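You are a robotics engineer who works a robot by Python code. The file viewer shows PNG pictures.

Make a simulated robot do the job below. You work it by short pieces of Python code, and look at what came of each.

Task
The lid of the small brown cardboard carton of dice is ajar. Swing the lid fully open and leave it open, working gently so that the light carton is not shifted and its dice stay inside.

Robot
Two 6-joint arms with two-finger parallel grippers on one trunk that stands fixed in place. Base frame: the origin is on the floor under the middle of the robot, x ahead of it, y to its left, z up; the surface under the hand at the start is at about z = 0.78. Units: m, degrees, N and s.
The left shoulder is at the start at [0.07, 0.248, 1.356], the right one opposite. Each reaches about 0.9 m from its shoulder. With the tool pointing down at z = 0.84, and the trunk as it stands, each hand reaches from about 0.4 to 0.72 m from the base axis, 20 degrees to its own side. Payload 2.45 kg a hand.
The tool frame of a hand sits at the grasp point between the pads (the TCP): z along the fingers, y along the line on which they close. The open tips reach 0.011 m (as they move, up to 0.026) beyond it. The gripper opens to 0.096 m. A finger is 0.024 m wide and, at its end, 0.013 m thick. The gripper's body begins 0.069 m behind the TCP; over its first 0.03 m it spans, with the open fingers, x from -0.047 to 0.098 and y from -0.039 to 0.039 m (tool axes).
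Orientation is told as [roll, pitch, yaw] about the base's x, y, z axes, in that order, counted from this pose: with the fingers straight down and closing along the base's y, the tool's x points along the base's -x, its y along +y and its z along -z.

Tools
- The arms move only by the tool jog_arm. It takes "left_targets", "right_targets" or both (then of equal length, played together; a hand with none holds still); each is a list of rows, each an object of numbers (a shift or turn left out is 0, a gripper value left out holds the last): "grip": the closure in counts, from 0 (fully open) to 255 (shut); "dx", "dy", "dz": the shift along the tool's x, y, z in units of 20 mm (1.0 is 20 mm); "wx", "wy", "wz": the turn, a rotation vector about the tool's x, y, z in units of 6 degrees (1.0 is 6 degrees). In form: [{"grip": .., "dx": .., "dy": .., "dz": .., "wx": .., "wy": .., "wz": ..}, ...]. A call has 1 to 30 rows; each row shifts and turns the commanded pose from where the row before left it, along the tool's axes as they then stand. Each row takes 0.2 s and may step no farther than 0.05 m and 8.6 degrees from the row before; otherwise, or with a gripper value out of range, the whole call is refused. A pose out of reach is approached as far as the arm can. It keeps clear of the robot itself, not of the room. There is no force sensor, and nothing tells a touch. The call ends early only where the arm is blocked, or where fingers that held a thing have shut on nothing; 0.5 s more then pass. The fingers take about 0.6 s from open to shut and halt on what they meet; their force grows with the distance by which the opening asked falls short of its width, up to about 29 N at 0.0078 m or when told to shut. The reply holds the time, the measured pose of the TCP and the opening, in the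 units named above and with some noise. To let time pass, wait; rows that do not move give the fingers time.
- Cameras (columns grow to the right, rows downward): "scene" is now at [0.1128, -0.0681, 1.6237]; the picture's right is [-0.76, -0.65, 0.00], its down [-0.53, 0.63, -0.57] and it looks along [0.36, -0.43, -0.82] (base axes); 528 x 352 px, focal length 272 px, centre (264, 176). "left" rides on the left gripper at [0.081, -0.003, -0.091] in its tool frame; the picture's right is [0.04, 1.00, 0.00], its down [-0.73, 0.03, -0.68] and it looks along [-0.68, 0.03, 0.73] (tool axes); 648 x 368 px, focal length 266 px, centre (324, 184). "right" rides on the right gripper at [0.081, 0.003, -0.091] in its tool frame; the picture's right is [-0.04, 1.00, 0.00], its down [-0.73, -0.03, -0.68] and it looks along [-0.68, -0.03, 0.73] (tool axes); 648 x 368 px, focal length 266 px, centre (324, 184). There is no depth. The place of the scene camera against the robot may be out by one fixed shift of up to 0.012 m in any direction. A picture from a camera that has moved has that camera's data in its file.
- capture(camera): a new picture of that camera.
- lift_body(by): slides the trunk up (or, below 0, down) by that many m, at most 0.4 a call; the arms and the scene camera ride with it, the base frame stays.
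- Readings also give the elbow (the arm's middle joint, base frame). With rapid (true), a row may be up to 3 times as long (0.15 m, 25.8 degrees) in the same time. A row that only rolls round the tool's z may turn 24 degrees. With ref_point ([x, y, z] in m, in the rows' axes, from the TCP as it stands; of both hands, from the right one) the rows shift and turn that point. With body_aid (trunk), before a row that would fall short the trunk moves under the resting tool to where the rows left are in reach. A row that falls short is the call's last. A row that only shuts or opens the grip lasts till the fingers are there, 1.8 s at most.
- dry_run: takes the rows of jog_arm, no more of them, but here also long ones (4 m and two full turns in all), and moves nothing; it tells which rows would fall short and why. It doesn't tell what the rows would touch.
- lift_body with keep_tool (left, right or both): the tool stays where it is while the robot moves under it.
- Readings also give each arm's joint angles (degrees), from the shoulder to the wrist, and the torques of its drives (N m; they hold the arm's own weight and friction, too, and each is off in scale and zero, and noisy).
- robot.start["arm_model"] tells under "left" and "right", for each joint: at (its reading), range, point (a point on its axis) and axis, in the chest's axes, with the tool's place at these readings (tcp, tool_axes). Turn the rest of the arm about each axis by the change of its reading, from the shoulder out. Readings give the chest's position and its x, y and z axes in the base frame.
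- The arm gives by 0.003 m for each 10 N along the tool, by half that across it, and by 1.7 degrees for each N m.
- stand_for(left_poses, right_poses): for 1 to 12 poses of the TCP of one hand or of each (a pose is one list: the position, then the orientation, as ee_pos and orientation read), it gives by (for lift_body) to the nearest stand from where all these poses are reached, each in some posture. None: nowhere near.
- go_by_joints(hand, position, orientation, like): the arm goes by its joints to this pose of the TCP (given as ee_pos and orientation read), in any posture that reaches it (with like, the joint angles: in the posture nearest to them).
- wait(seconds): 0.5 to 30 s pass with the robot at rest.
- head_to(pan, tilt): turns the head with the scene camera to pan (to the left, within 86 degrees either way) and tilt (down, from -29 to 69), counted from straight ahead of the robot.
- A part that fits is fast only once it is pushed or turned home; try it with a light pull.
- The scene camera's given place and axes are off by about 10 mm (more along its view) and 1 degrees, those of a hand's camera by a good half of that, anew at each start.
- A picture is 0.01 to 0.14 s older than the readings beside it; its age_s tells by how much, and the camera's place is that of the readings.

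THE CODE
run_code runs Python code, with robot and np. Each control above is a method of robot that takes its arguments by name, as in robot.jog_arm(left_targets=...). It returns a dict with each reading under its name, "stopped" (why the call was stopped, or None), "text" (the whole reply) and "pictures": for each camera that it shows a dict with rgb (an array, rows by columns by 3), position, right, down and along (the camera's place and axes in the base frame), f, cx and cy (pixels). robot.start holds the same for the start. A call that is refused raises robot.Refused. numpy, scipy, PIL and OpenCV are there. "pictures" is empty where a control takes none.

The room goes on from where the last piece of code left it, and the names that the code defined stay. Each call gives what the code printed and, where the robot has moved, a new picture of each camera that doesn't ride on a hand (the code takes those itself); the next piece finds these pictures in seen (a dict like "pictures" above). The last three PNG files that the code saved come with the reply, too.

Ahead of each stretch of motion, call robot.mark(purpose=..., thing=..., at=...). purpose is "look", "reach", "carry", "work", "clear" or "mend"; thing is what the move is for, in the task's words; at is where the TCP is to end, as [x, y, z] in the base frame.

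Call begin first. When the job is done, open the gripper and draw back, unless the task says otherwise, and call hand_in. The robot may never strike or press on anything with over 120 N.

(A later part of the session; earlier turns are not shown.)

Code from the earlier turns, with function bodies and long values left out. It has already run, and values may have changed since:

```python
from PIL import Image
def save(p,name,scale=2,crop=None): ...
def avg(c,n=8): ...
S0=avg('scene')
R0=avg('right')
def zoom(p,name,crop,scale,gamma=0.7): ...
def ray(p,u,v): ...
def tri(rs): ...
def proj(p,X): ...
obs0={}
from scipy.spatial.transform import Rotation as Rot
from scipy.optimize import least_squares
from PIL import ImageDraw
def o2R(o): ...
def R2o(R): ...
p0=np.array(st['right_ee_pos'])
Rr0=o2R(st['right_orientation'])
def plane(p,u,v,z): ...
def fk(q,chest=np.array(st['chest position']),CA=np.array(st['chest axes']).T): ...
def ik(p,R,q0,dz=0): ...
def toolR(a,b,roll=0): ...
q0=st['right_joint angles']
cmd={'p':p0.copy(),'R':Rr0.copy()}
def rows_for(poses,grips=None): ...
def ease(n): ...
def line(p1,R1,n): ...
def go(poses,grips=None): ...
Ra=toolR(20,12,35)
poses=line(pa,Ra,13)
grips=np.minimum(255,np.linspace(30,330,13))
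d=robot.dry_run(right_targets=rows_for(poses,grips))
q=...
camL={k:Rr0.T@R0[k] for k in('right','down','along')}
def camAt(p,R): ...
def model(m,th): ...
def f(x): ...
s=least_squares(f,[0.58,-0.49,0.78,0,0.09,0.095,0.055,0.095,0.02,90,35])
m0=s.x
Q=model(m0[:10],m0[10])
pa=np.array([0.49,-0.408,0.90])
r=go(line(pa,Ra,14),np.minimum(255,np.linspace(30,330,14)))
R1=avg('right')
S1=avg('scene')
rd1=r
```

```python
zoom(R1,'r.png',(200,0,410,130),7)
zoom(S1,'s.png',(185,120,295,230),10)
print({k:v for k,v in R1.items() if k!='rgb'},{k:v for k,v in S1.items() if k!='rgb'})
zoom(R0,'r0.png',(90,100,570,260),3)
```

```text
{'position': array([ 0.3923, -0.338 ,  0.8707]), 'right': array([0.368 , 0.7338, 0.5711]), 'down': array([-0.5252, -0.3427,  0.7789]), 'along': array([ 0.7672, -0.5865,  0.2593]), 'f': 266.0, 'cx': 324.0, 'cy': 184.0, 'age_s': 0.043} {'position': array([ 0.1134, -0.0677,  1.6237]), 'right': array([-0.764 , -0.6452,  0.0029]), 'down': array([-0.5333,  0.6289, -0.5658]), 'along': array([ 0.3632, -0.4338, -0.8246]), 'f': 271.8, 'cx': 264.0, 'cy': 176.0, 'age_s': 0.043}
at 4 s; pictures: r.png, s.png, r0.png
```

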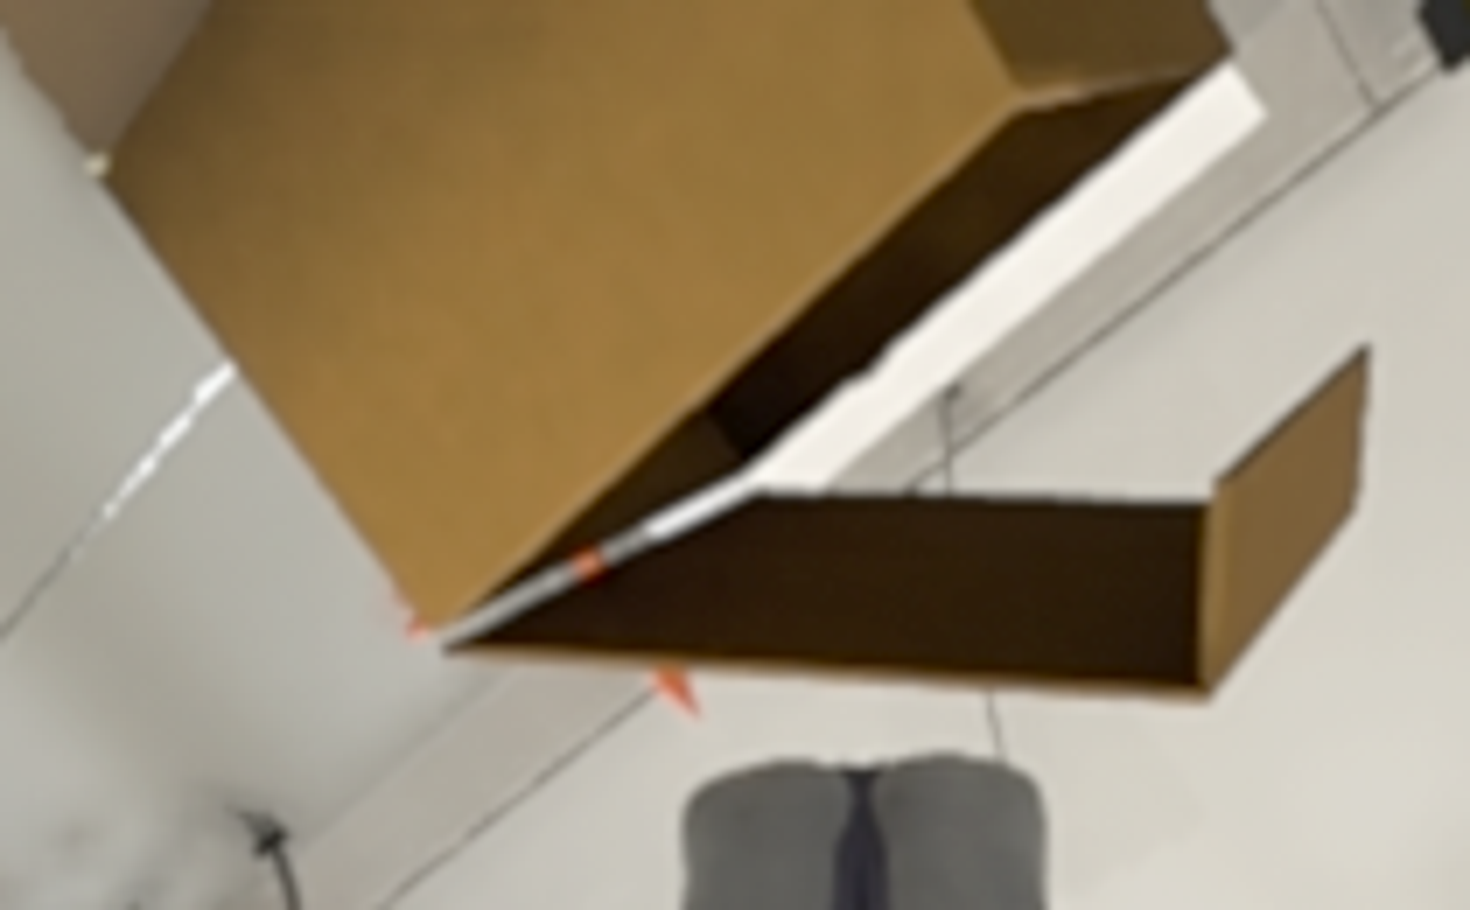

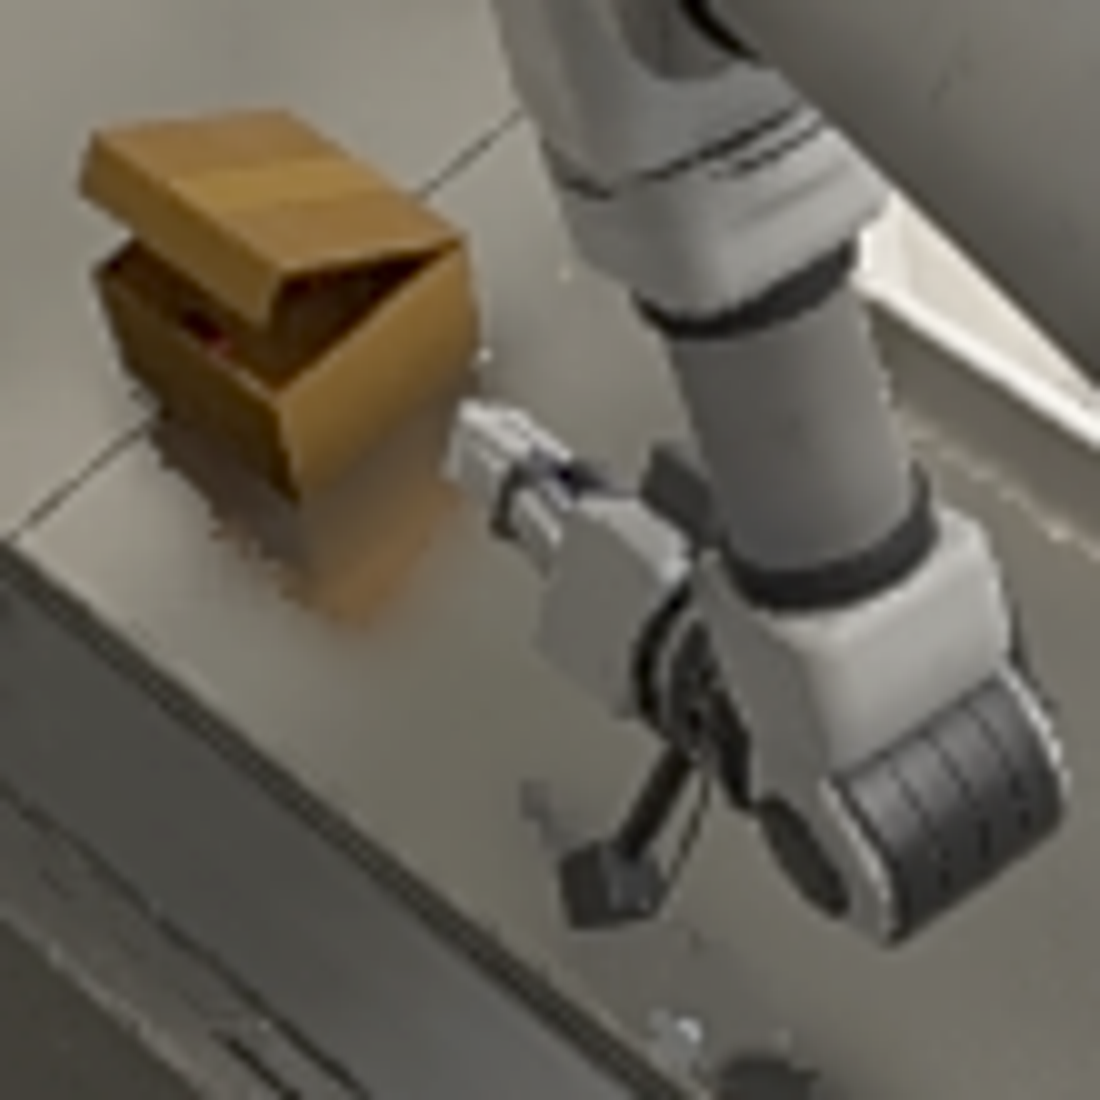

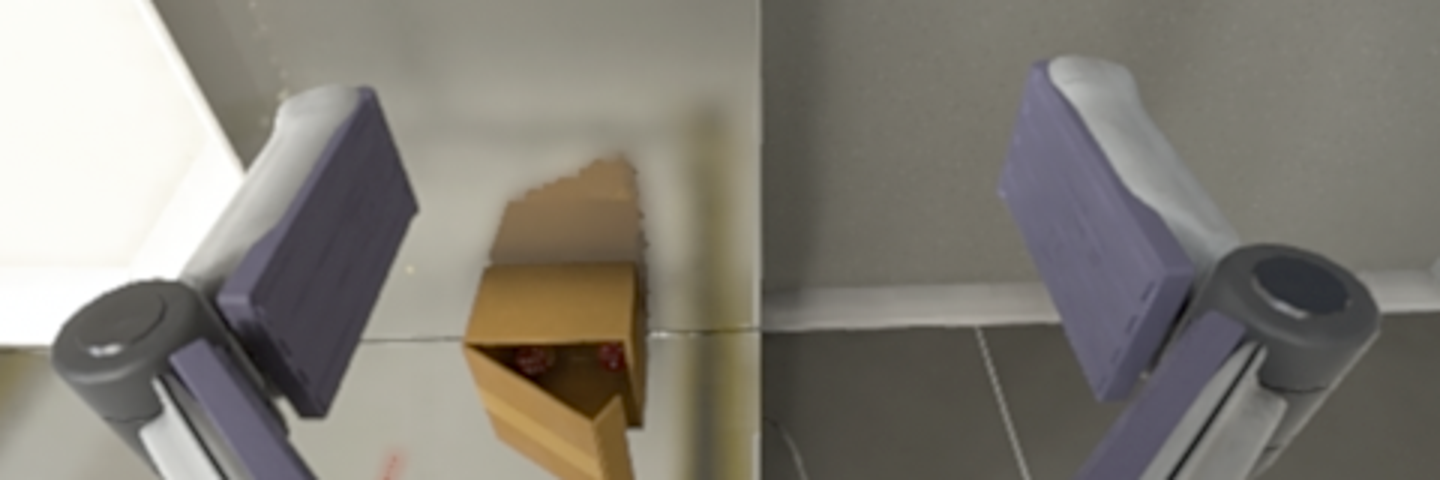

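```python
def c7(X,Y): return (200+X/7,Y/7)
obs1={'hnb':c7(102,182),'hn':c7(430,635),'fn':c7(1020,92),'hf':c7(752,462),'ff':c7(1236,55),'ln':c7(1210,704),'lf':c7(1360,510),'tn':c7(1217,484),'tf':c7(1371,340),'kn':c7(440,658),'sp':(190,60)}
obsR0={k:v[1] for k,v in obs0.items()};obsR0['sp']=(226.7,189.7);obsR0['kf']=obsR0.pop('hf')
obsS0={k:v[0] for k,v in obs0.items()};obsS0['sp']=(185+903/16,120+438/16);obsS0['kf']=obsS0.pop('hf')
def corr(p,e):
    B=np.stack([p['right'],p['down'],p['along']],1)
    B2=B@Rot.from_rotvec(np.radians(e[3:])).as_matrix()
    c=dict(p);c['position']=p['position']+B@e[:3];c['right'],c['down'],c['along']=B2.T;return c
def model(m,th):
    x0,y0,z0,yaw,W,D,H,L,F,fa,ins,gap=m
    Rz=Rot.from_euler('z',yaw,degrees=True).as_matrix();t=np.radians(th)
    er=np.array([0,np.cos(t),np.sin(t)]);t2=t-np.radians(fa);ef=np.array([0,np.cos(t2),np.sin(t2)]);n=np.array([0,-np.sin(t),np.cos(t)])
    ex=np.array([W,0,0]);h=np.array([0,0,H]);dd=np.array([0,D,0]);ins=np.array([ins,0,0]);ax=h+[0,0,gap];k=ax+0.001*n
    Q={'hnb':h*0,'fnb':dd,'hn':h,'fn':h+dd,'hf':h+ex,'ff':h+dd+ex,'ffb':dd+ex,'hfb':ex,'ax':ax,'kn':k,'kf':k+ex,'ln':k+L*er,'lf':k+L*er+ex,'tn':k+L*er+F*ef+ins,'tf':k+L*er+F*ef+ex-ins}
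    return {k:np.array([x0,y0,z0])+Rz@v for k,v in Q.items()}
def c3(X,Y): return np.array([90+X/3,100+Y/3])
camT=dict(position=np.array([0.081,0.003,-0.091]),right=camL['right'],down=camL['down'],along=camL['along'],f=266.,cx=324.,cy=184.)
print(camL)
p1=np.array(rd1['right_ee_pos']);Rr1=o2R(rd1['right_orientation'])
def fing(eh,g):
    w,Lp,zc,zo=g;c=corr(camT,eh)
    L=[((w,-.048,zo),c3(372,90)),((-w,-.048,zo),c3(418,208)),((w,-.048,zo-Lp),c3(245,300)),((-w,-.048,zo-Lp),c3(325,415)),
       ((w,.048,zo),c3(1035,65)),((-w,.048,zo),c3(1000,192)),((w,.048,zo-Lp),c3(1170,272)),((-w,.048,zo-Lp),c3(1102,400)),
       ((w,0,zc),(323,110)),((w,0,zc-Lp),(323.5,168.5)),((-w,0,zc-Lp),(325,208))]
    return np.concatenate([proj(c,a)-b for a,b in L])
def f(x,show=False):
    m=x[:12];th=x[12];eh=x[13:19];es=x[19:25];g=x[25:29];Q=model(m,th);Q['sp']=np.array([x[29],x[30],m[2]])
    rs=[np.concatenate([proj(corr(p,e),Q[k])-o[k] for k in o])/sg for p,e,o,sg in[(R0,eh,obsR0,.6),(R1,eh,obs1,.7),(S0,es,obsS0,.6)]]
    rs.append(fing(eh,g)/1.2)
    rs.append(np.r_[proj(corr(S1,es),p1+Rr1@np.array([-0.011,0,0.025]))-(230.8,161.8),proj(corr(S0,es),p0+Rr0@np.array([0.011,0.058,0.011]))-(253,203.8)]/1.2)
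    rs.append(np.r_[(m[2]-0.78)/0.01,eh[:3]/0.006,eh[3:]/0.6,es[:3]/0.012,es[3:]/1.0,(g[0]-0.0115)/0.001,(g[2]-0.025)/0.0015,(g[3]-0.011)/0.001,(m[10]-0.001)/0.002])
    if show:
        for a in rs: print(a.round(1))
    return np.concatenate(rs)
x0=np.r_[m0[:10],0.001,0.002,35,np.zeros(12),0.011,0.037,0.025,0.011,0.58,-0.53]
s=least_squares(f,x0,x_scale='jac');X=s.x;f(X,True)
sd=np.sqrt(np.diag(np.linalg.inv(s.jac.T@s.jac)))
for a,b in[(0,13),(13,19),(19,25),(25,31)]: print(X[a:b],'\n  +-',sd[a:b])
```

```text
{'right': array([-0.0407,  0.9992, -0.0005]), 'down': array([-0.7324, -0.0301, -0.6802]), 'along': array([-0.6795, -0.0273,  0.7331]), 'position': array([ 0.0821,  0.0034, -0.0907])}
[ 0.8 -1.1 -0.9 -0.6 -0.6 -0.1 -0.3  0.6 -1.4  0.7  0.2 -0.3 -1.6  0.1
 -0.4  0.2  0.   0.9  1.4  0.5  0.3 -0.3]
[-0.6 -0.4  0.4 -0.4 -0.6 -0.6 -0.7  3.1  0.7 -0.5  0.1 -0.5  0.5 -0.2
  0.1 -0.6  0.8 -0.1  0.9 -0.4 -0.5  1.1]
[ 0.1  0.7  0.   0.6  0.2  0.1 -0.   0.2  0.7 -0.5 -0.6  0.1 -0.2 -0.6
  0.   0.4  0.  -0.7 -0.5 -0.  -0.1  0.3]
[-0.6 -0.2 -0.7 -0.6  1.5  0.2  0.7  1.4  1.6 -0.6  1.9 -1.6 -2.1  0.7
 -1.   0.7  0.4 -0.3 -0.8 -0.8  0.3  0.8]
[ 1.5 -1.2 -0.5  0.2]
[ 0.2  0.2  0.9  1.2 -1.5 -1.1  0.1  0.7  0.4  0.2 -1.3  0.9 -0.  -0.4
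 -0.5 -0.7 -0.5]
[ 0.5981 -0.4979  0.7824 -0.007   0.0949  0.0961  0.0618  0.0991  0.0226
 90.7009  0.0001  0.0022 34.6954] 
  +- [0.0013 0.0014 0.0009 0.2833 0.0011 0.0008 0.0007 0.0009 0.0005 1.3818
 0.0009 0.0006 0.3628]
[ 0.0014  0.0056  0.0074 -0.911  -0.6476  0.0498] 
  +- [0.0003 0.0008 0.0007 0.174  0.1413 0.1237]
[ 0.0081  0.0053  0.0023 -1.3226  0.93   -0.0085] 
  +- [0.0058 0.006  0.0079 0.3722 0.3587 0.4691]
[ 0.0111  0.0418  0.0242  0.0103  0.5978 -0.5453] 
  +- [0.0002 0.0005 0.0008 0.0007 0.0016 0.002 ]
at 4 s; pictures: none, as the robot has not moved
```

```python
M=X[:12].copy();th0=X[12];EH=X[13:19].copy();ES=X[19:25].copy()
A=model(M,th0)['ax']
def er(t): t=np.radians(t);return np.array([0,np.cos(t),np.sin(t)])
def nn(t): t=np.radians(t);return np.array([0,-np.sin(t),np.cos(t)])
pin=A+0.0745*er(th0)-0.0205*nn(th0)+[0.002,0,0]
zt=Ra[:,2]
d=cmd['p']-pin;Ls=-d@zt;lat=d+Ls*zt
poses=[]
for s_ in ease(12):
    rem=Ls*(1-s_);u=np.clip((rem-0.04)/(Ls-0.04),0,1)
    poses.append((pin-rem*zt+lat*u**1.5,Ra))
print(pin,lat)
robot.mark(purpose="reach",thing="lid of the carton of dice",at=[float(v) for v in pin])
rd2=go(poses)
R2=avg('right');S2=avg('scene')
E=[('hnb','fnb'),('hnb','hn'),('fnb','fn'),('hn','fn'),('hn','hf'),('fn','ff'),('hf','ff'),('ff','ffb'),('fnb','ffb'),('kn','ln'),('kf','lf'),('ln','lf'),('ln','tn'),('lf','tf'),('tn','tf')]
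def over(p,e,th,name,crop,sc,m=None):
    zoom(p,name,crop,sc);im=Image.open(name);dr=ImageDraw.Draw(im);c=corr(p,e);Q=model(M if m is None else m,th)
    for a,b in E:
        ua=(proj(c,Q[a])-crop[:2])*sc;ub=(proj(c,Q[b])-crop[:2])*sc
        dr.line([tuple(ua),tuple(ub)],fill=(0,255,255),width=1)
    im.save(name)
over(R2,EH,th0,'r.png',(0,0,648,368),2);over(S2,ES,th0,'s.png',(180,105,270,195),11)
```

```text
[ 0.6001 -0.425   0.872 ] [-0.0052 -0.0053 -0.011 ]
stopped None t 6.8 pos [0.5988, -0.4251, 0.8729] err [-0.0013 -0.0001  0.0009] rot err [ 0.1065 -0.3011 -0.0504] 0.0 [79.1, 18.4, 0.0, 86.3, -6.9, 77.4, 37.9] [0.007, -0.0001, 1.3546]
at 7 s; pictures: scene, r.png, s.png
```

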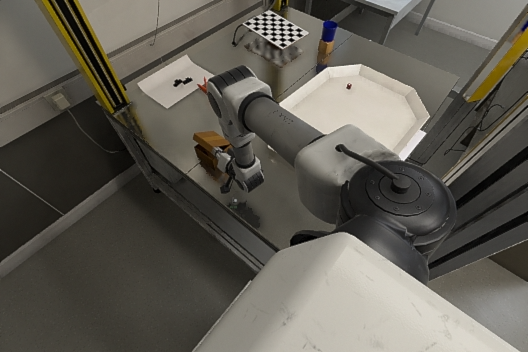

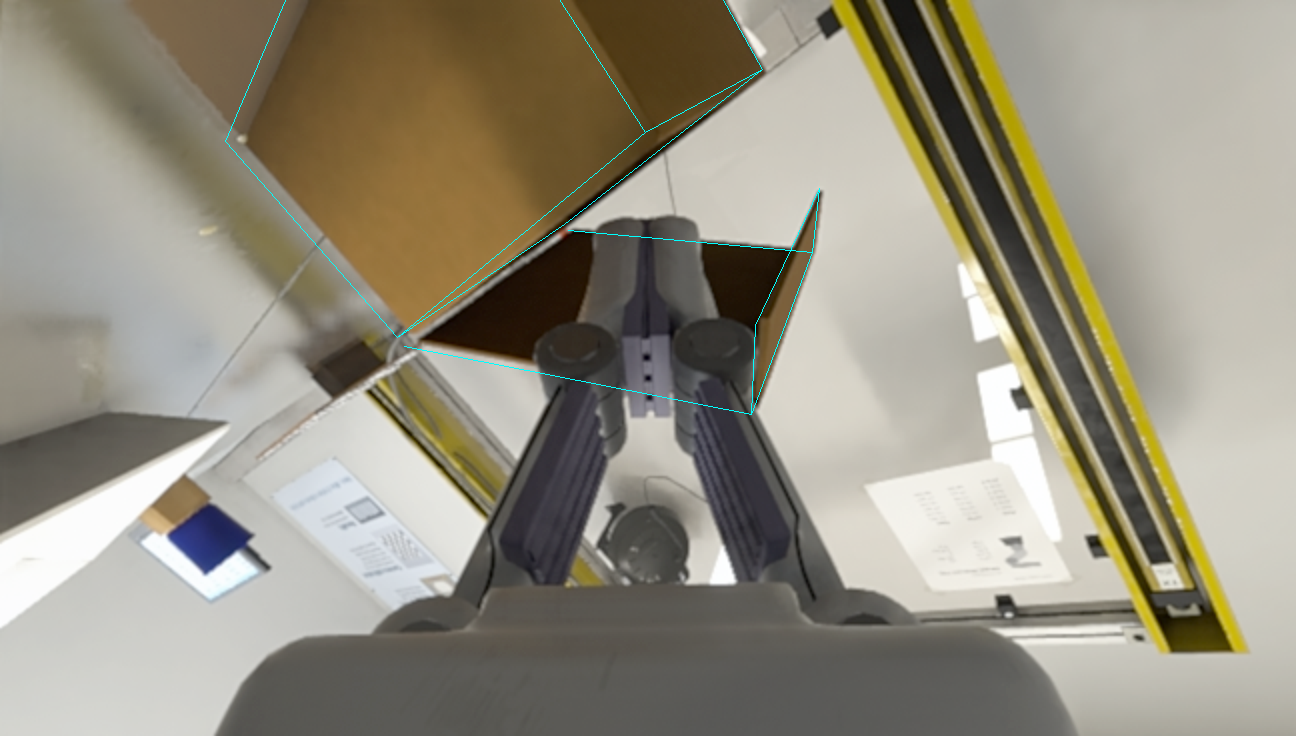

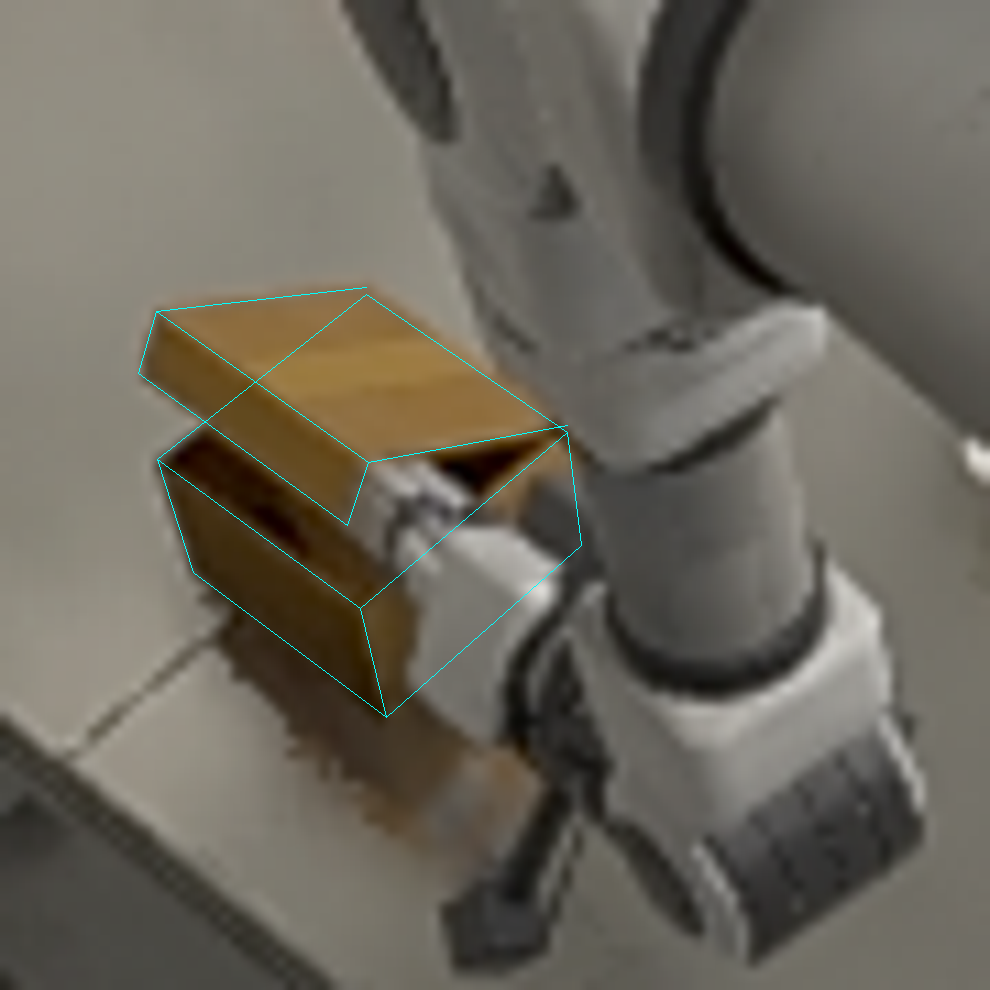

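```python
obs2={k:np.array(v)/2 for k,v in dict(hnb=(246,143),hn=(409,328),fn=(643,135),ff=(764,70),tf=(820,188),lf=(813,250),kn=(417,346),sp=(208,232),kf=(568,232)).items()}
obs1.pop('hf',None)
def f(x,show=False):
    m=x[:12];th=x[12];eh=x[13:19];es=x[19:25];g=x[25:29];Q=model(m,th);Q['sp']=np.array([x[29],x[30],m[2]]);dv=x[31:49].reshape(3,6)
    rs=[np.concatenate([proj(corr(p,e),Q[k])-o[k] for k in o])/sg for p,e,o,sg in[(R0,eh+dv[0],obsR0,.6),(R1,eh+dv[1],obs1,.7),(R2,eh+dv[2],obs2,.9),(S0,es,obsS0,.6)]]
    rs.append(fing(eh,g)/1.5)
    rs.append(np.r_[proj(corr(S1,es),p1+Rr1@np.array([-0.011,0,0.025]))-(230.8,161.8),proj(corr(S0,es),p0+Rr0@np.array([0.011,0.058,0.011]))-(253,203.8)]/1.2)
    rs.append(np.r_[(m[2]-0.78)/0.01,eh[:3]/0.006,eh[3:]/0.6,es[:3]/0.012,es[3:]/1.0,(g[0]-0.0115)/0.001,(g[2]-0.025)/0.0015,(g[3]-0.011)/0.001,(m[10]-0.001)/0.002])
    rs.append((dv/[.001,.001,.001,.15,.15,.15]).ravel())
    if show:
        for a in rs: print(a.round(1))
    return np.concatenate(rs)
s=least_squares(f,np.r_[X[:31],np.zeros(18)],x_scale='jac');X=s.x;f(X,True)
sd=np.sqrt(np.diag(np.linalg.inv(s.jac.T@s.jac)))
for a,b in[(0,13),(13,19),(19,25),(25,31)]: print(X[a:b],'\n  +-',sd[a:b])
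M=X[:12].copy();th0=X[12];EH=X[13:19].copy();ES=X[19:25].copy();A=model(M,th0)['ax']
Rm=o2R(rd2['right_orientation']);print('cam in tool',Rm.T@(R2['position']-rd2['right_ee_pos']),Rr1.T@(R1['position']-p1))
d=cmd['p']-A;print(A,d[0],d@er(th0),d@nn(th0))
over(R2,EH,th0,'r.png',(80,0,460,240),4)
```

```text
[ 0.  -1.  -0.6 -0.4  0.1 -0.3 -0.7  0.4 -0.8  1.4  1.  -0.6 -1.   0.6
  0.5  0.   0.6  0.1  0.6  0.8 -0.4 -0.5]
[-0.2 -0.1 -0.3 -0.6 -1.3  0.3  0.2 -0.3 -0.4 -0.9  0.4 -0.  -0.4 -0.3
  0.9  0.1  1.2  0.7  0.6  0.9]
[-0.7  0.4 -0.6  1.5  1.8 -0.4 -1.4  0.7 -0.2 -0.3 -0.2  0.7 -0.3 -2.1
 -0.9 -0.3  1.9  0.2]
[ 0.3  0.4 -0.2  0.5 -0.1  0.3  0.   0.1  0.4 -0.7 -0.6  0.4 -0.4 -0.7
 -0.1  0.6  0.2 -0.3 -0.5 -0.4  0.4  0.1]
[-0.3 -0.5 -0.4 -0.8  1.2 -0.2  0.5  0.8  1.5 -0.3  1.6 -1.1 -1.8  1.
 -1.   0.9  0.5 -0.4 -0.7 -0.7  0.2  0.6]
[ 1.7 -0.5 -0.4  0.4]
[ 0.1  0.3  0.9  1.2 -1.7 -1.2 -0.3  0.6  0.8 -0.3 -0.9  1.  -0.2 -0.3
 -0.5 -0.7 -0.6]
[-0.8  0.7 -0.2 -0.7 -0.7 -0.3 -0.1 -0.4  0.6 -0.1  1.2 -0.6  0.1 -0.1
 -1.6 -0.3 -1.5  0.2]
[ 0.6036 -0.5026  0.7807  0.327   0.0943  0.0985  0.0628  0.1013  0.0228
 89.8278 -0.0002  0.0033 33.7742] 
  +- [0.0014 0.0014 0.0012 0.276  0.001  0.0008 0.0006 0.0008 0.0005 1.1785
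 0.0008 0.0004 0.3139]
[ 0.0016  0.0055  0.0073 -1.0159 -0.7399 -0.164 ] 
  +- [0.0004 0.0008 0.0008 0.1932 0.1953 0.137 ]
[ 0.0067  0.009  -0.0032 -0.8799  1.0049 -0.2176] 
  +- [0.0058 0.006  0.0078 0.3708 0.3625 0.4682]
[ 0.0112  0.0418  0.0242  0.0103  0.6043 -0.5514] 
  +- [0.0002 0.0006 0.0009 0.0008 0.0016 0.0018]
cam in tool [ 0.0799  0.0039 -0.0917] [ 0.0808  0.002  -0.0922]
[ 0.6036 -0.5026  0.8467] -0.003513590122287802 0.07858503526068095 -0.022173527802468004
at 7 s; pictures: r.png
```

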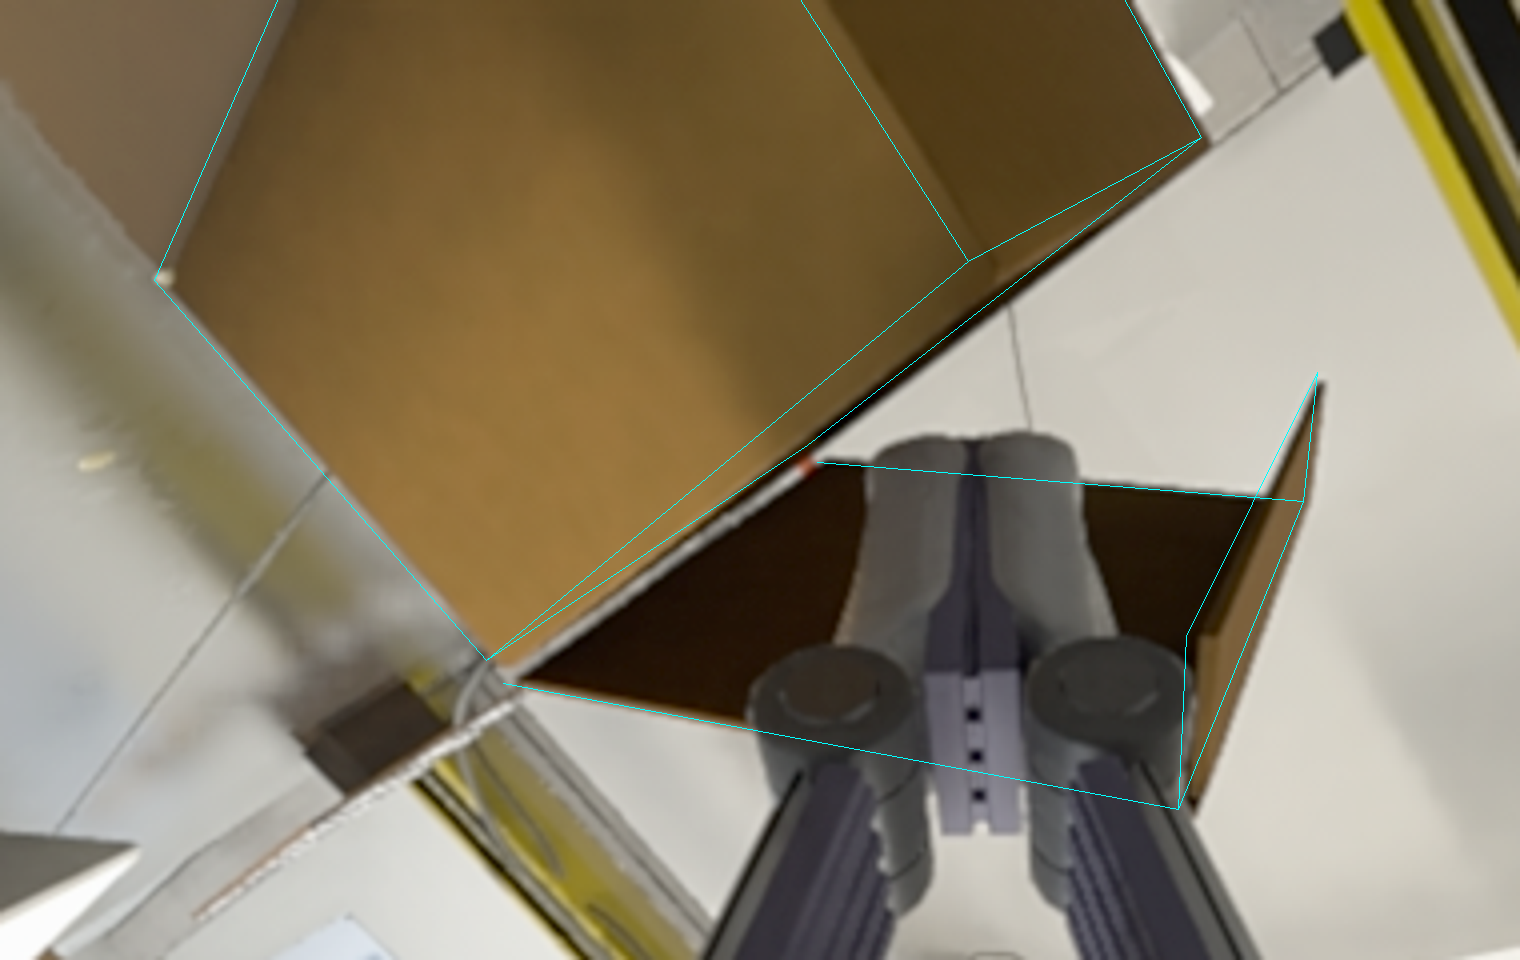

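```python
obs2['fn']=np.array([330,69.]);obs2['tn']=np.array([80+1212/4,634/4]);obs2['ln']=np.array([80+1196/4,808/4])
s=least_squares(f,X,x_scale='jac');X=s.x;print(X[:13],X[13:19],np.abs(s.fun).max())
M=X[:12].copy();th0=X[12];EH=X[13:19].copy();ES=X[19:25].copy();A=model(M,th0)['ax']
d=cmd['p']-A;print(A,d[0],d@er(th0),d@nn(th0))
def arc_pose(t):
    roll=np.interp(t,[33,70,125,150,200],[36,76,131,145,150])
    R=toolR(20,12,roll);z=R[:,2]
    # finger corners: at the tip and where the finger crosses the lid's near edge
    C=[]
    for sx in(-1,1):
        for sy in(-1,1):
            c=R@np.array([sx*0.011,sy*0.010,0.0]);C.append(c+0.022*z);C.append(c-z*(c[0]+0.002)/z[0])
    off=max(c@nn(t) for c in C)
    rt=np.interp(t,[33,60,180],[0.069,0.068,0.064])
    return A+[0.002,0,0]+(rt-0.022*z@er(t))*er(t)-(off+0.001)*nn(t),R
ts=np.arange(34,190,6.)
print(robot.dry_run(right_targets=rows_for([arc_pose(t) for t in ts]))['text'])
q=rd2['right_joint angles']
for t in ts[::2]:
    p,R=arc_pose(t);q,e,J=ik(p,R,q);print(t,p,round((p-A)@er(t),4),round((p-A)@nn(t),4),q.round(0))
```

```text
[ 0.603  -0.5008  0.7826 -0.1425  0.0948  0.0981  0.0623  0.101   0.0228
 89.5957  0.0001  0.0029 33.9112] [ 0.0007  0.0051  0.0073 -1.2199 -0.3262 -0.0805] 2.341645963404062
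[ 0.603  -0.5008  0.8477] -0.0028854055962656 0.0764916115198394 -0.02215569774425691
every row is in reach
34.0 [ 0.605  -0.4295  0.8792] 0.0767 -0.0138 [80. 19.  0. 85. -8. 75. 40.]
46.0 [ 0.605  -0.4377  0.8937] 0.0769 -0.0135 [82. 21.  0. 87. -9. 75. 52.]
58.0 [ 0.605  -0.4489  0.9058] 0.0767 -0.0132 [ 84.  23.   0.  88. -11.  74.  65.]
70.0 [ 0.605  -0.4608  0.9142] 0.0762 -0.0149 [ 85.  25.   0.  89. -13.  74.  77.]
82.0 [ 0.605  -0.4739  0.92  ] 0.0753 -0.0166 [ 86.  27.   0.  89. -15.  73.  89.]
94.0 [ 0.605  -0.4879  0.9229] 0.0741 -0.0181 [ 86.  28.   0.  88. -17.  72. 101.]
106.0 [ 0.605  -0.5022  0.9227] 0.0725 -0.0193 [ 86.  30.   0.  87. -19.  71. 114.]
118.0 [ 0.605  -0.5161  0.9196] 0.0707 -0.0202 [ 85.  31.   0.  85. -20.  69. 127.]
130.0 [ 0.605  -0.5293  0.9135] 0.0687 -0.0205 [ 84.  32.   0.  82. -22.  68. 138.]
142.0 [ 0.605  -0.541   0.9044] 0.0665 -0.0199 [ 82.  33.   0.  79. -22.  67. 147.]
154.0 [ 0.605  -0.5495  0.8946] 0.0643 -0.0208 [ 80.  33.   0.  75. -23.  66. 153.]
166.0 [ 0.605  -0.5558  0.884 ] 0.0621 -0.0219 [ 78.  32.   0.  72. -23.  66. 156.]
178.0 [ 0.605  -0.56    0.8721] 0.06 -0.0223 [ 75.  32.   0.  69. -22.  65. 159.]
at 7 s; pictures: scene
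```

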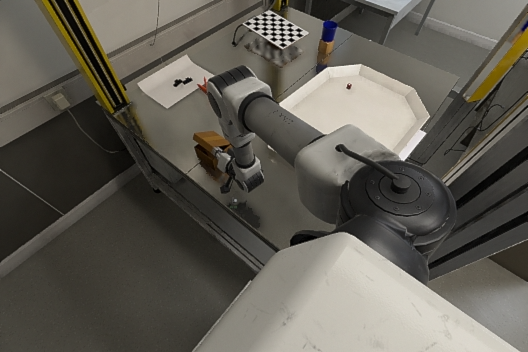

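```python
ts=np.r_[30.5,33.5,np.linspace(37,75,11)]
robot.mark(purpose="work",thing="lid of the carton of dice",at=[float(v) for v in arc_pose(75)[0]])
rd3=go([arc_pose(t) for t in ts])
R3=avg('right');S3=avg('scene')
over(R3,EH,75,'r.png',(0,0,648,368),2);over(S3,ES,75,'s.png',(180,105,270,195),11)
```

```text
stopped None t 9.9 pos [0.6035, -0.4675, 0.9181] err [-0.0015 -0.0014  0.0011] rot err [ 0.0176 -0.2322  0.1329] 0.0 [86.3, 26.1, 0.0, 90.8, -14.3, 74.9, 81.6] [0.0068, -0.0004, 1.3546]
at 10 s; pictures: scene, r.png, s.png
```

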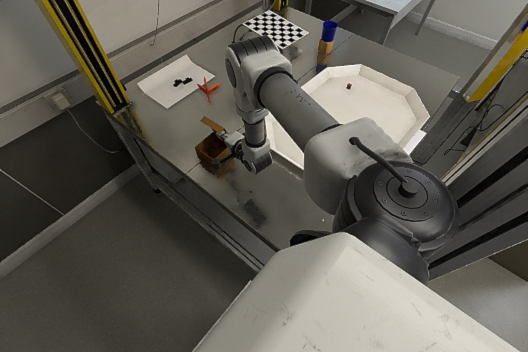

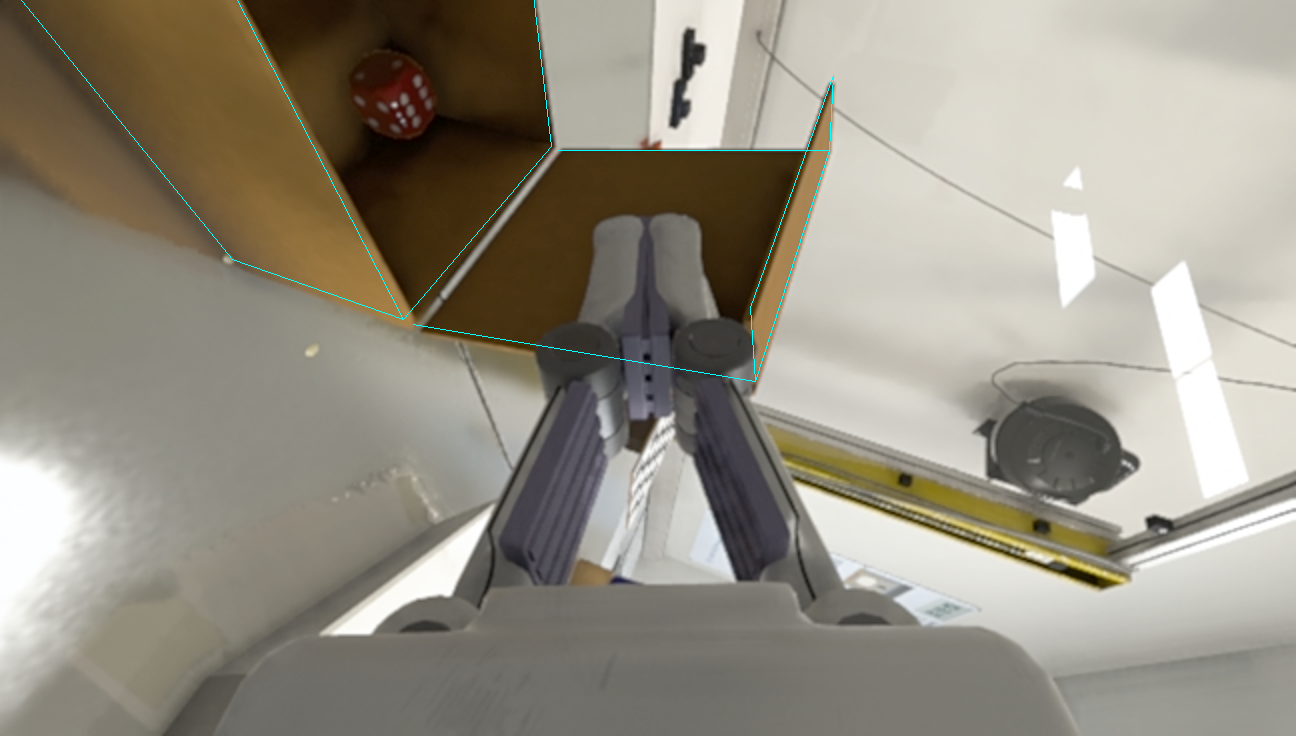

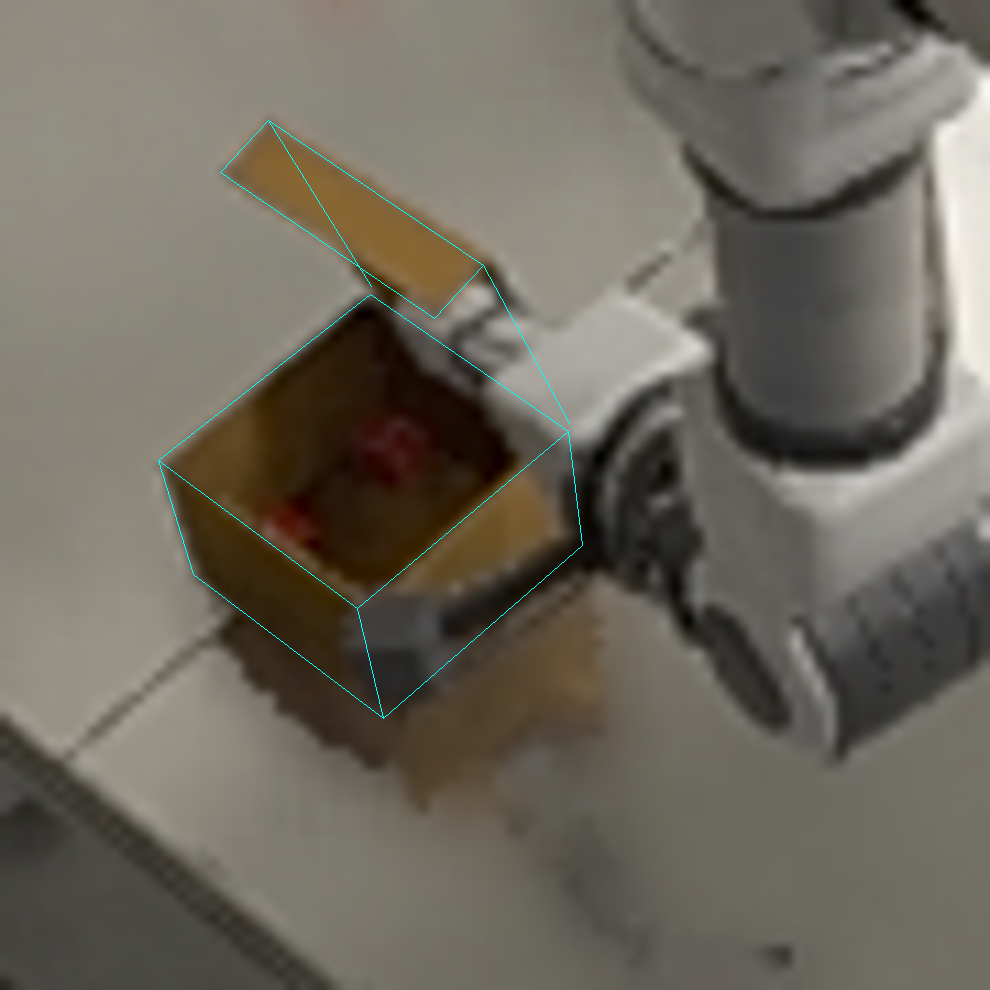

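```python
def swing(a,b,n):
    robot.mark(purpose="work",thing="lid of the carton of dice",at=[float(v) for v in arc_pose(b)[0]])
    return go([arc_pose(t) for t in np.linspace(a,b,n+1)[1:]])
H={}
def look(t):
    Rk=avg('right');Sk=avg('scene');H[t]=(Rk,Sk)
    over(Rk,EH,t,'r.png',(40,0,480,260),3);over(Sk,ES,t,'s.png',(180,105,270,195),11)
rd=swing(75,103,8);look(103)
```

```text
stopped None t 12.4 pos [0.6034, -0.4977, 0.9246] err [-0.0016  0.0009  0.0015] rot err [-0.1248 -0.0119  0.0002] 0.0 [87.4, 30.4, 0.0, 89.2, -18.6, 72.0, 109.6] [0.0068, -0.0006, 1.3546]
at 12 s; pictures: scene, r.png, s.png
```

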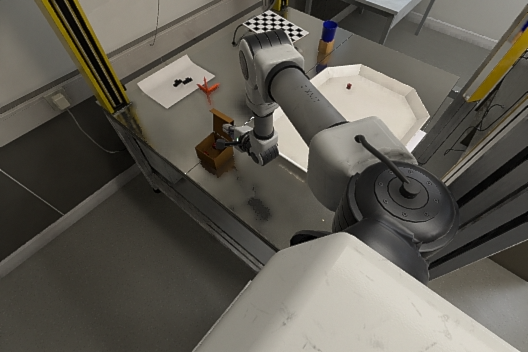

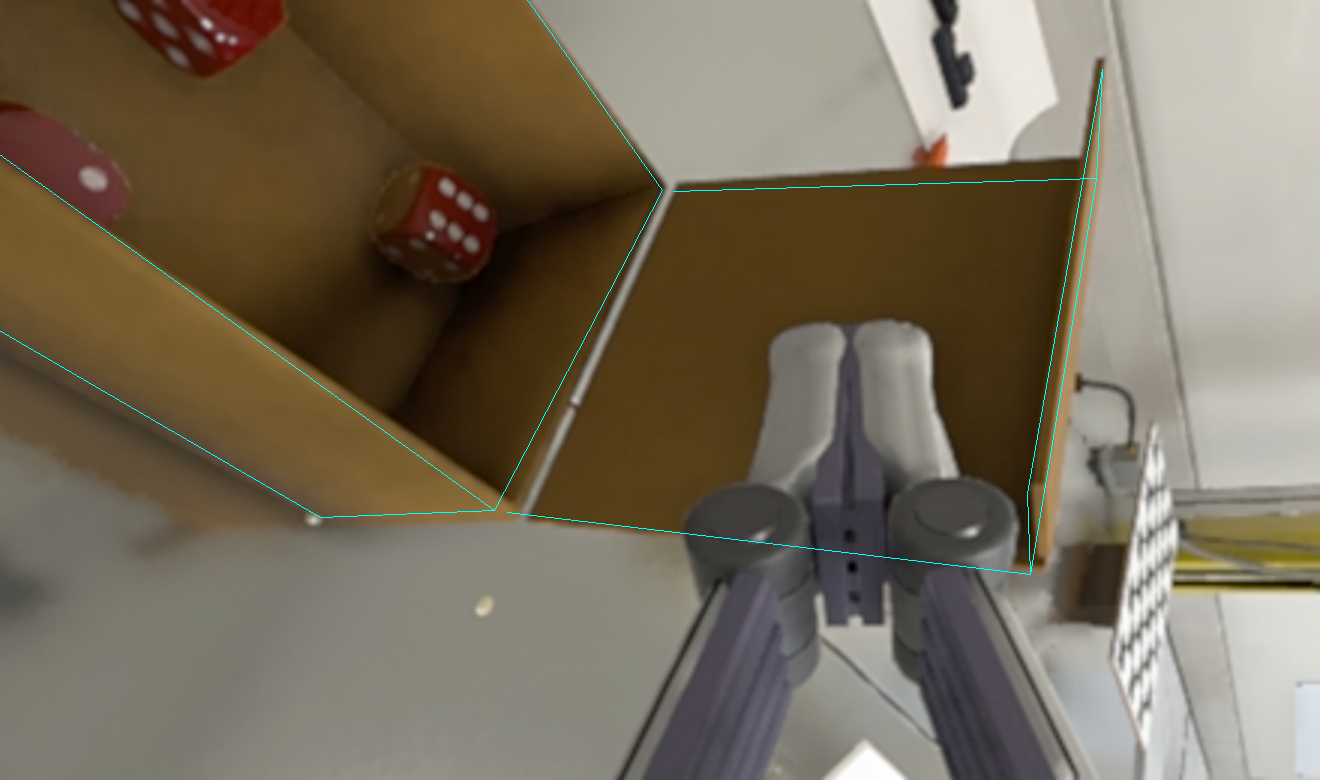

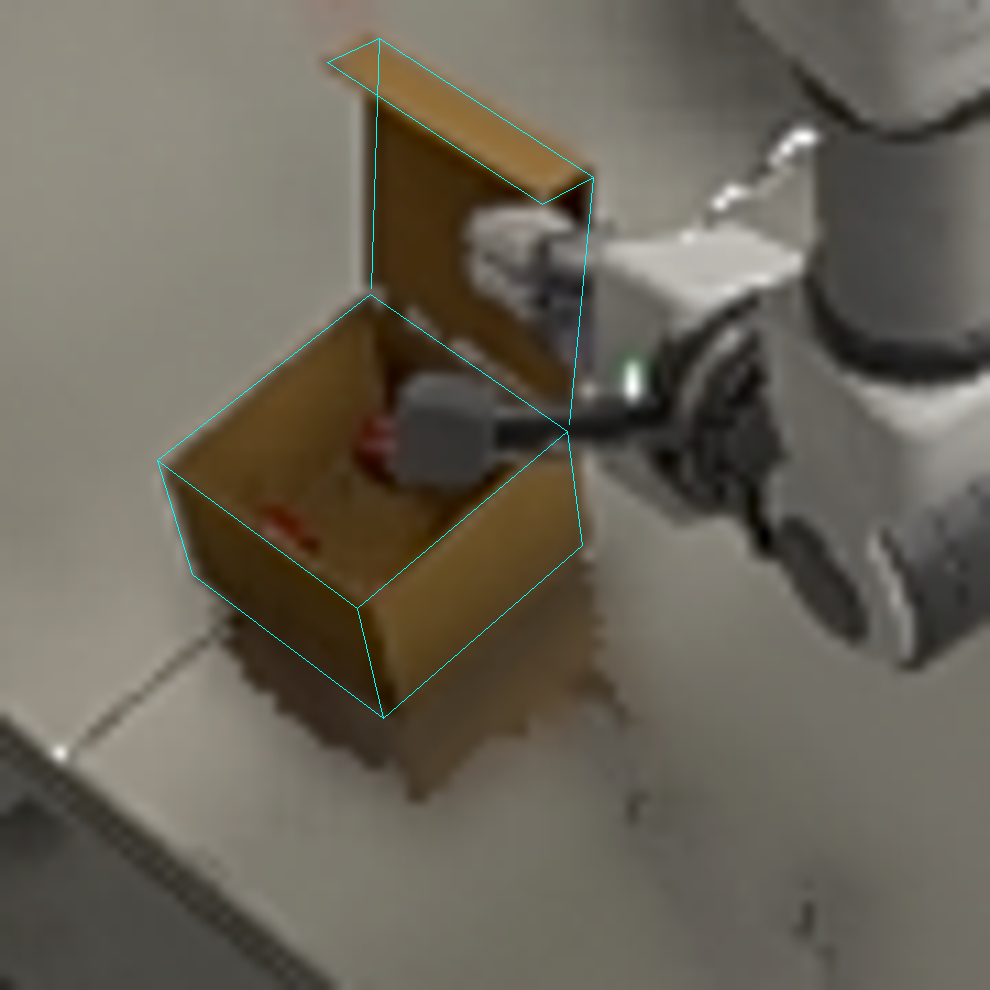

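```python
import cv2
from scipy.ndimage import map_coordinates,gaussian_filter
def shift(a,b,box):
    ga=gaussian_filter(a['rgb'][...,2].astype(float),0.7);gb=gaussian_filter(b['rgb'][...,2].astype(float),0.7)
    yy,xx=np.mgrid[box[1]:box[3],box[0]:box[2]]
    return least_squares(lambda x:(map_coordinates(gb,[yy+x[1],xx+x[0]],order=3)*x[2]+x[3]-ga[yy,xx]).ravel(),[0.01,0.01,1,0]).x[:2]
def moved(Sk,ref=None):
    ref=ref or H[103][1]
    return shift(ref,Sk,(191,140,201,156))-shift(ref,Sk,(160,92,180,112))
print('since start',shift(S0,H[103][1],(191,145,198,156))-shift(S0,H[103][1],(160,92,180,112)),'75->103',moved(H[103][1],S3))
rd=swing(103,113,3);look(113);print(moved(H[113][1]))
```

```text
since start [0.7116 0.5902] 75->103 [0.1573 0.0775]
stopped None t 13.4 pos [0.6038, -0.5103, 0.9245] err [-0.0012  0.0001  0.0032] rot err [-0.242   0.2033  0.0828] 0.0 [87.1, 31.7, 0.0, 87.6, -20.0, 70.9, 120.3] [0.0068, -0.0006, 1.3546]
[-0.0264 -0.0024]
at 13 s; pictures: scene, r.png, s.png
```

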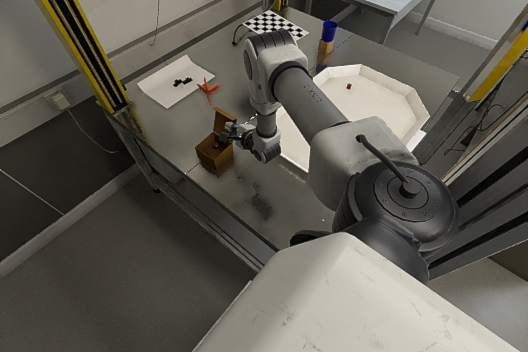

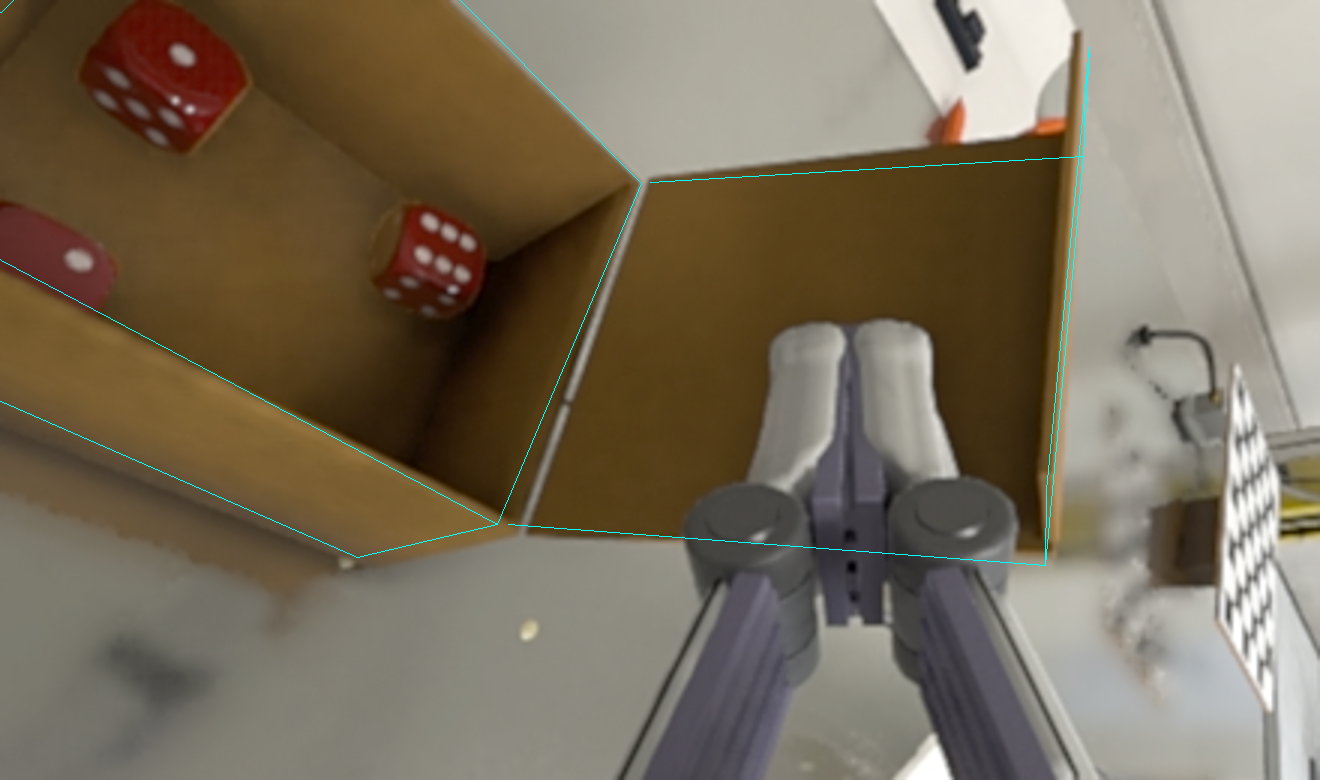

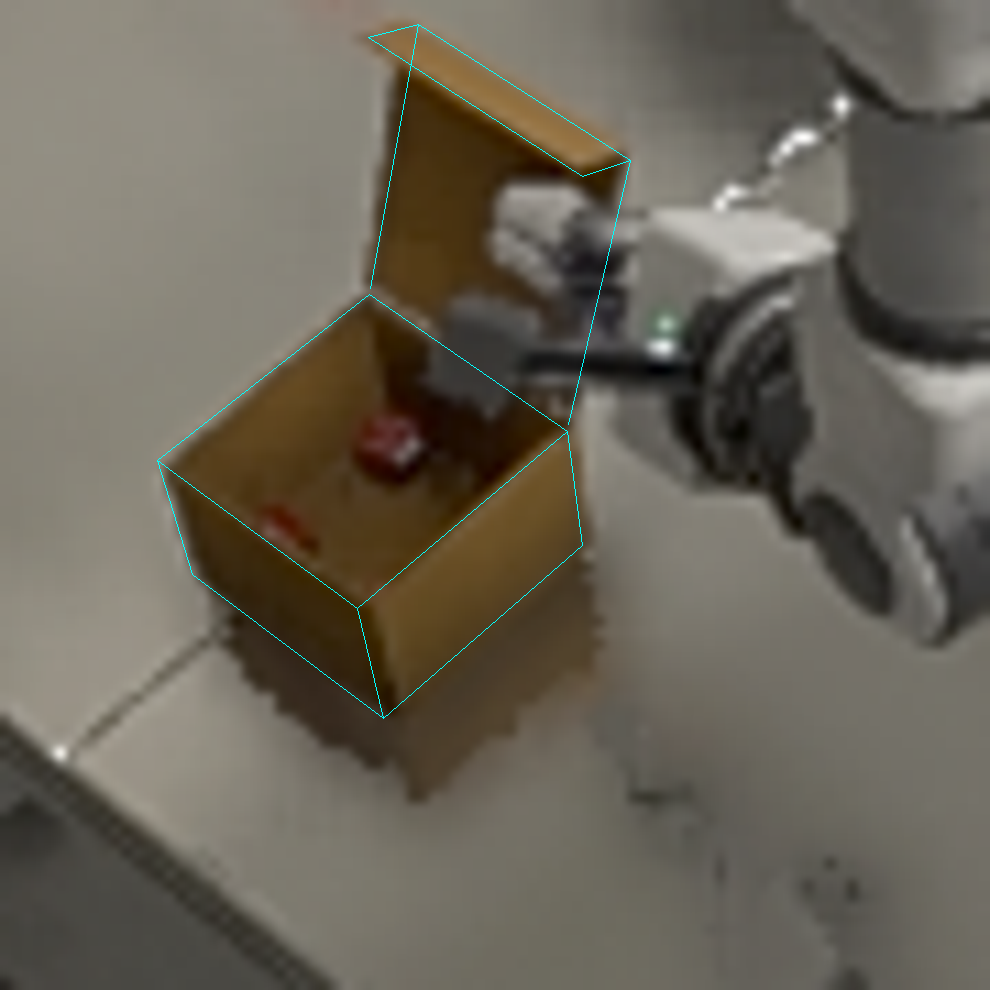

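```python
cur=113
for t in (120,127,134):
    rd=swing(cur,t,2);cur=t;look(t);mv=moved(H[t][1]);print(t,mv)
    if np.linalg.norm(mv)>0.22: break
```

```text
stopped None t 14.2 pos [0.6023, -0.5186, 0.9205] err [-0.0027 -0.0002  0.0017] rot err [ 0.164  -0.2858 -0.0685] 0.0 [86.2, 32.3, 0.0, 86.1, -21.1, 70.5, 128.5] [0.0072, -0.0017, 1.3546]
120 [-0.0404  0.0119]
stopped None t 15.1 pos [0.6036, -0.5251, 0.9175] err [-0.0014  0.0009  0.0022] rot err [ 0.1393 -0.022  -0.0757] 0.0 [85.7, 32.9, 0.0, 84.7, -21.7, 69.6, 135.2] [0.0071, -0.0017, 1.3546]
127 [-0.0272  0.0505]
stopped None t 15.9 pos [0.6044, -0.5323, 0.9126] err [-0.0006  0.0011  0.0019] rot err [-0.064  -0.3657 -0.0901] 0.0 [84.4, 33.1, 0.0, 82.8, -22.2, 69.4, 140.0] [0.0073, -0.0018, 1.3546]
134 [-0.0326  0.0598]
at 16 s; pictures: scene, r.png, s.png
```

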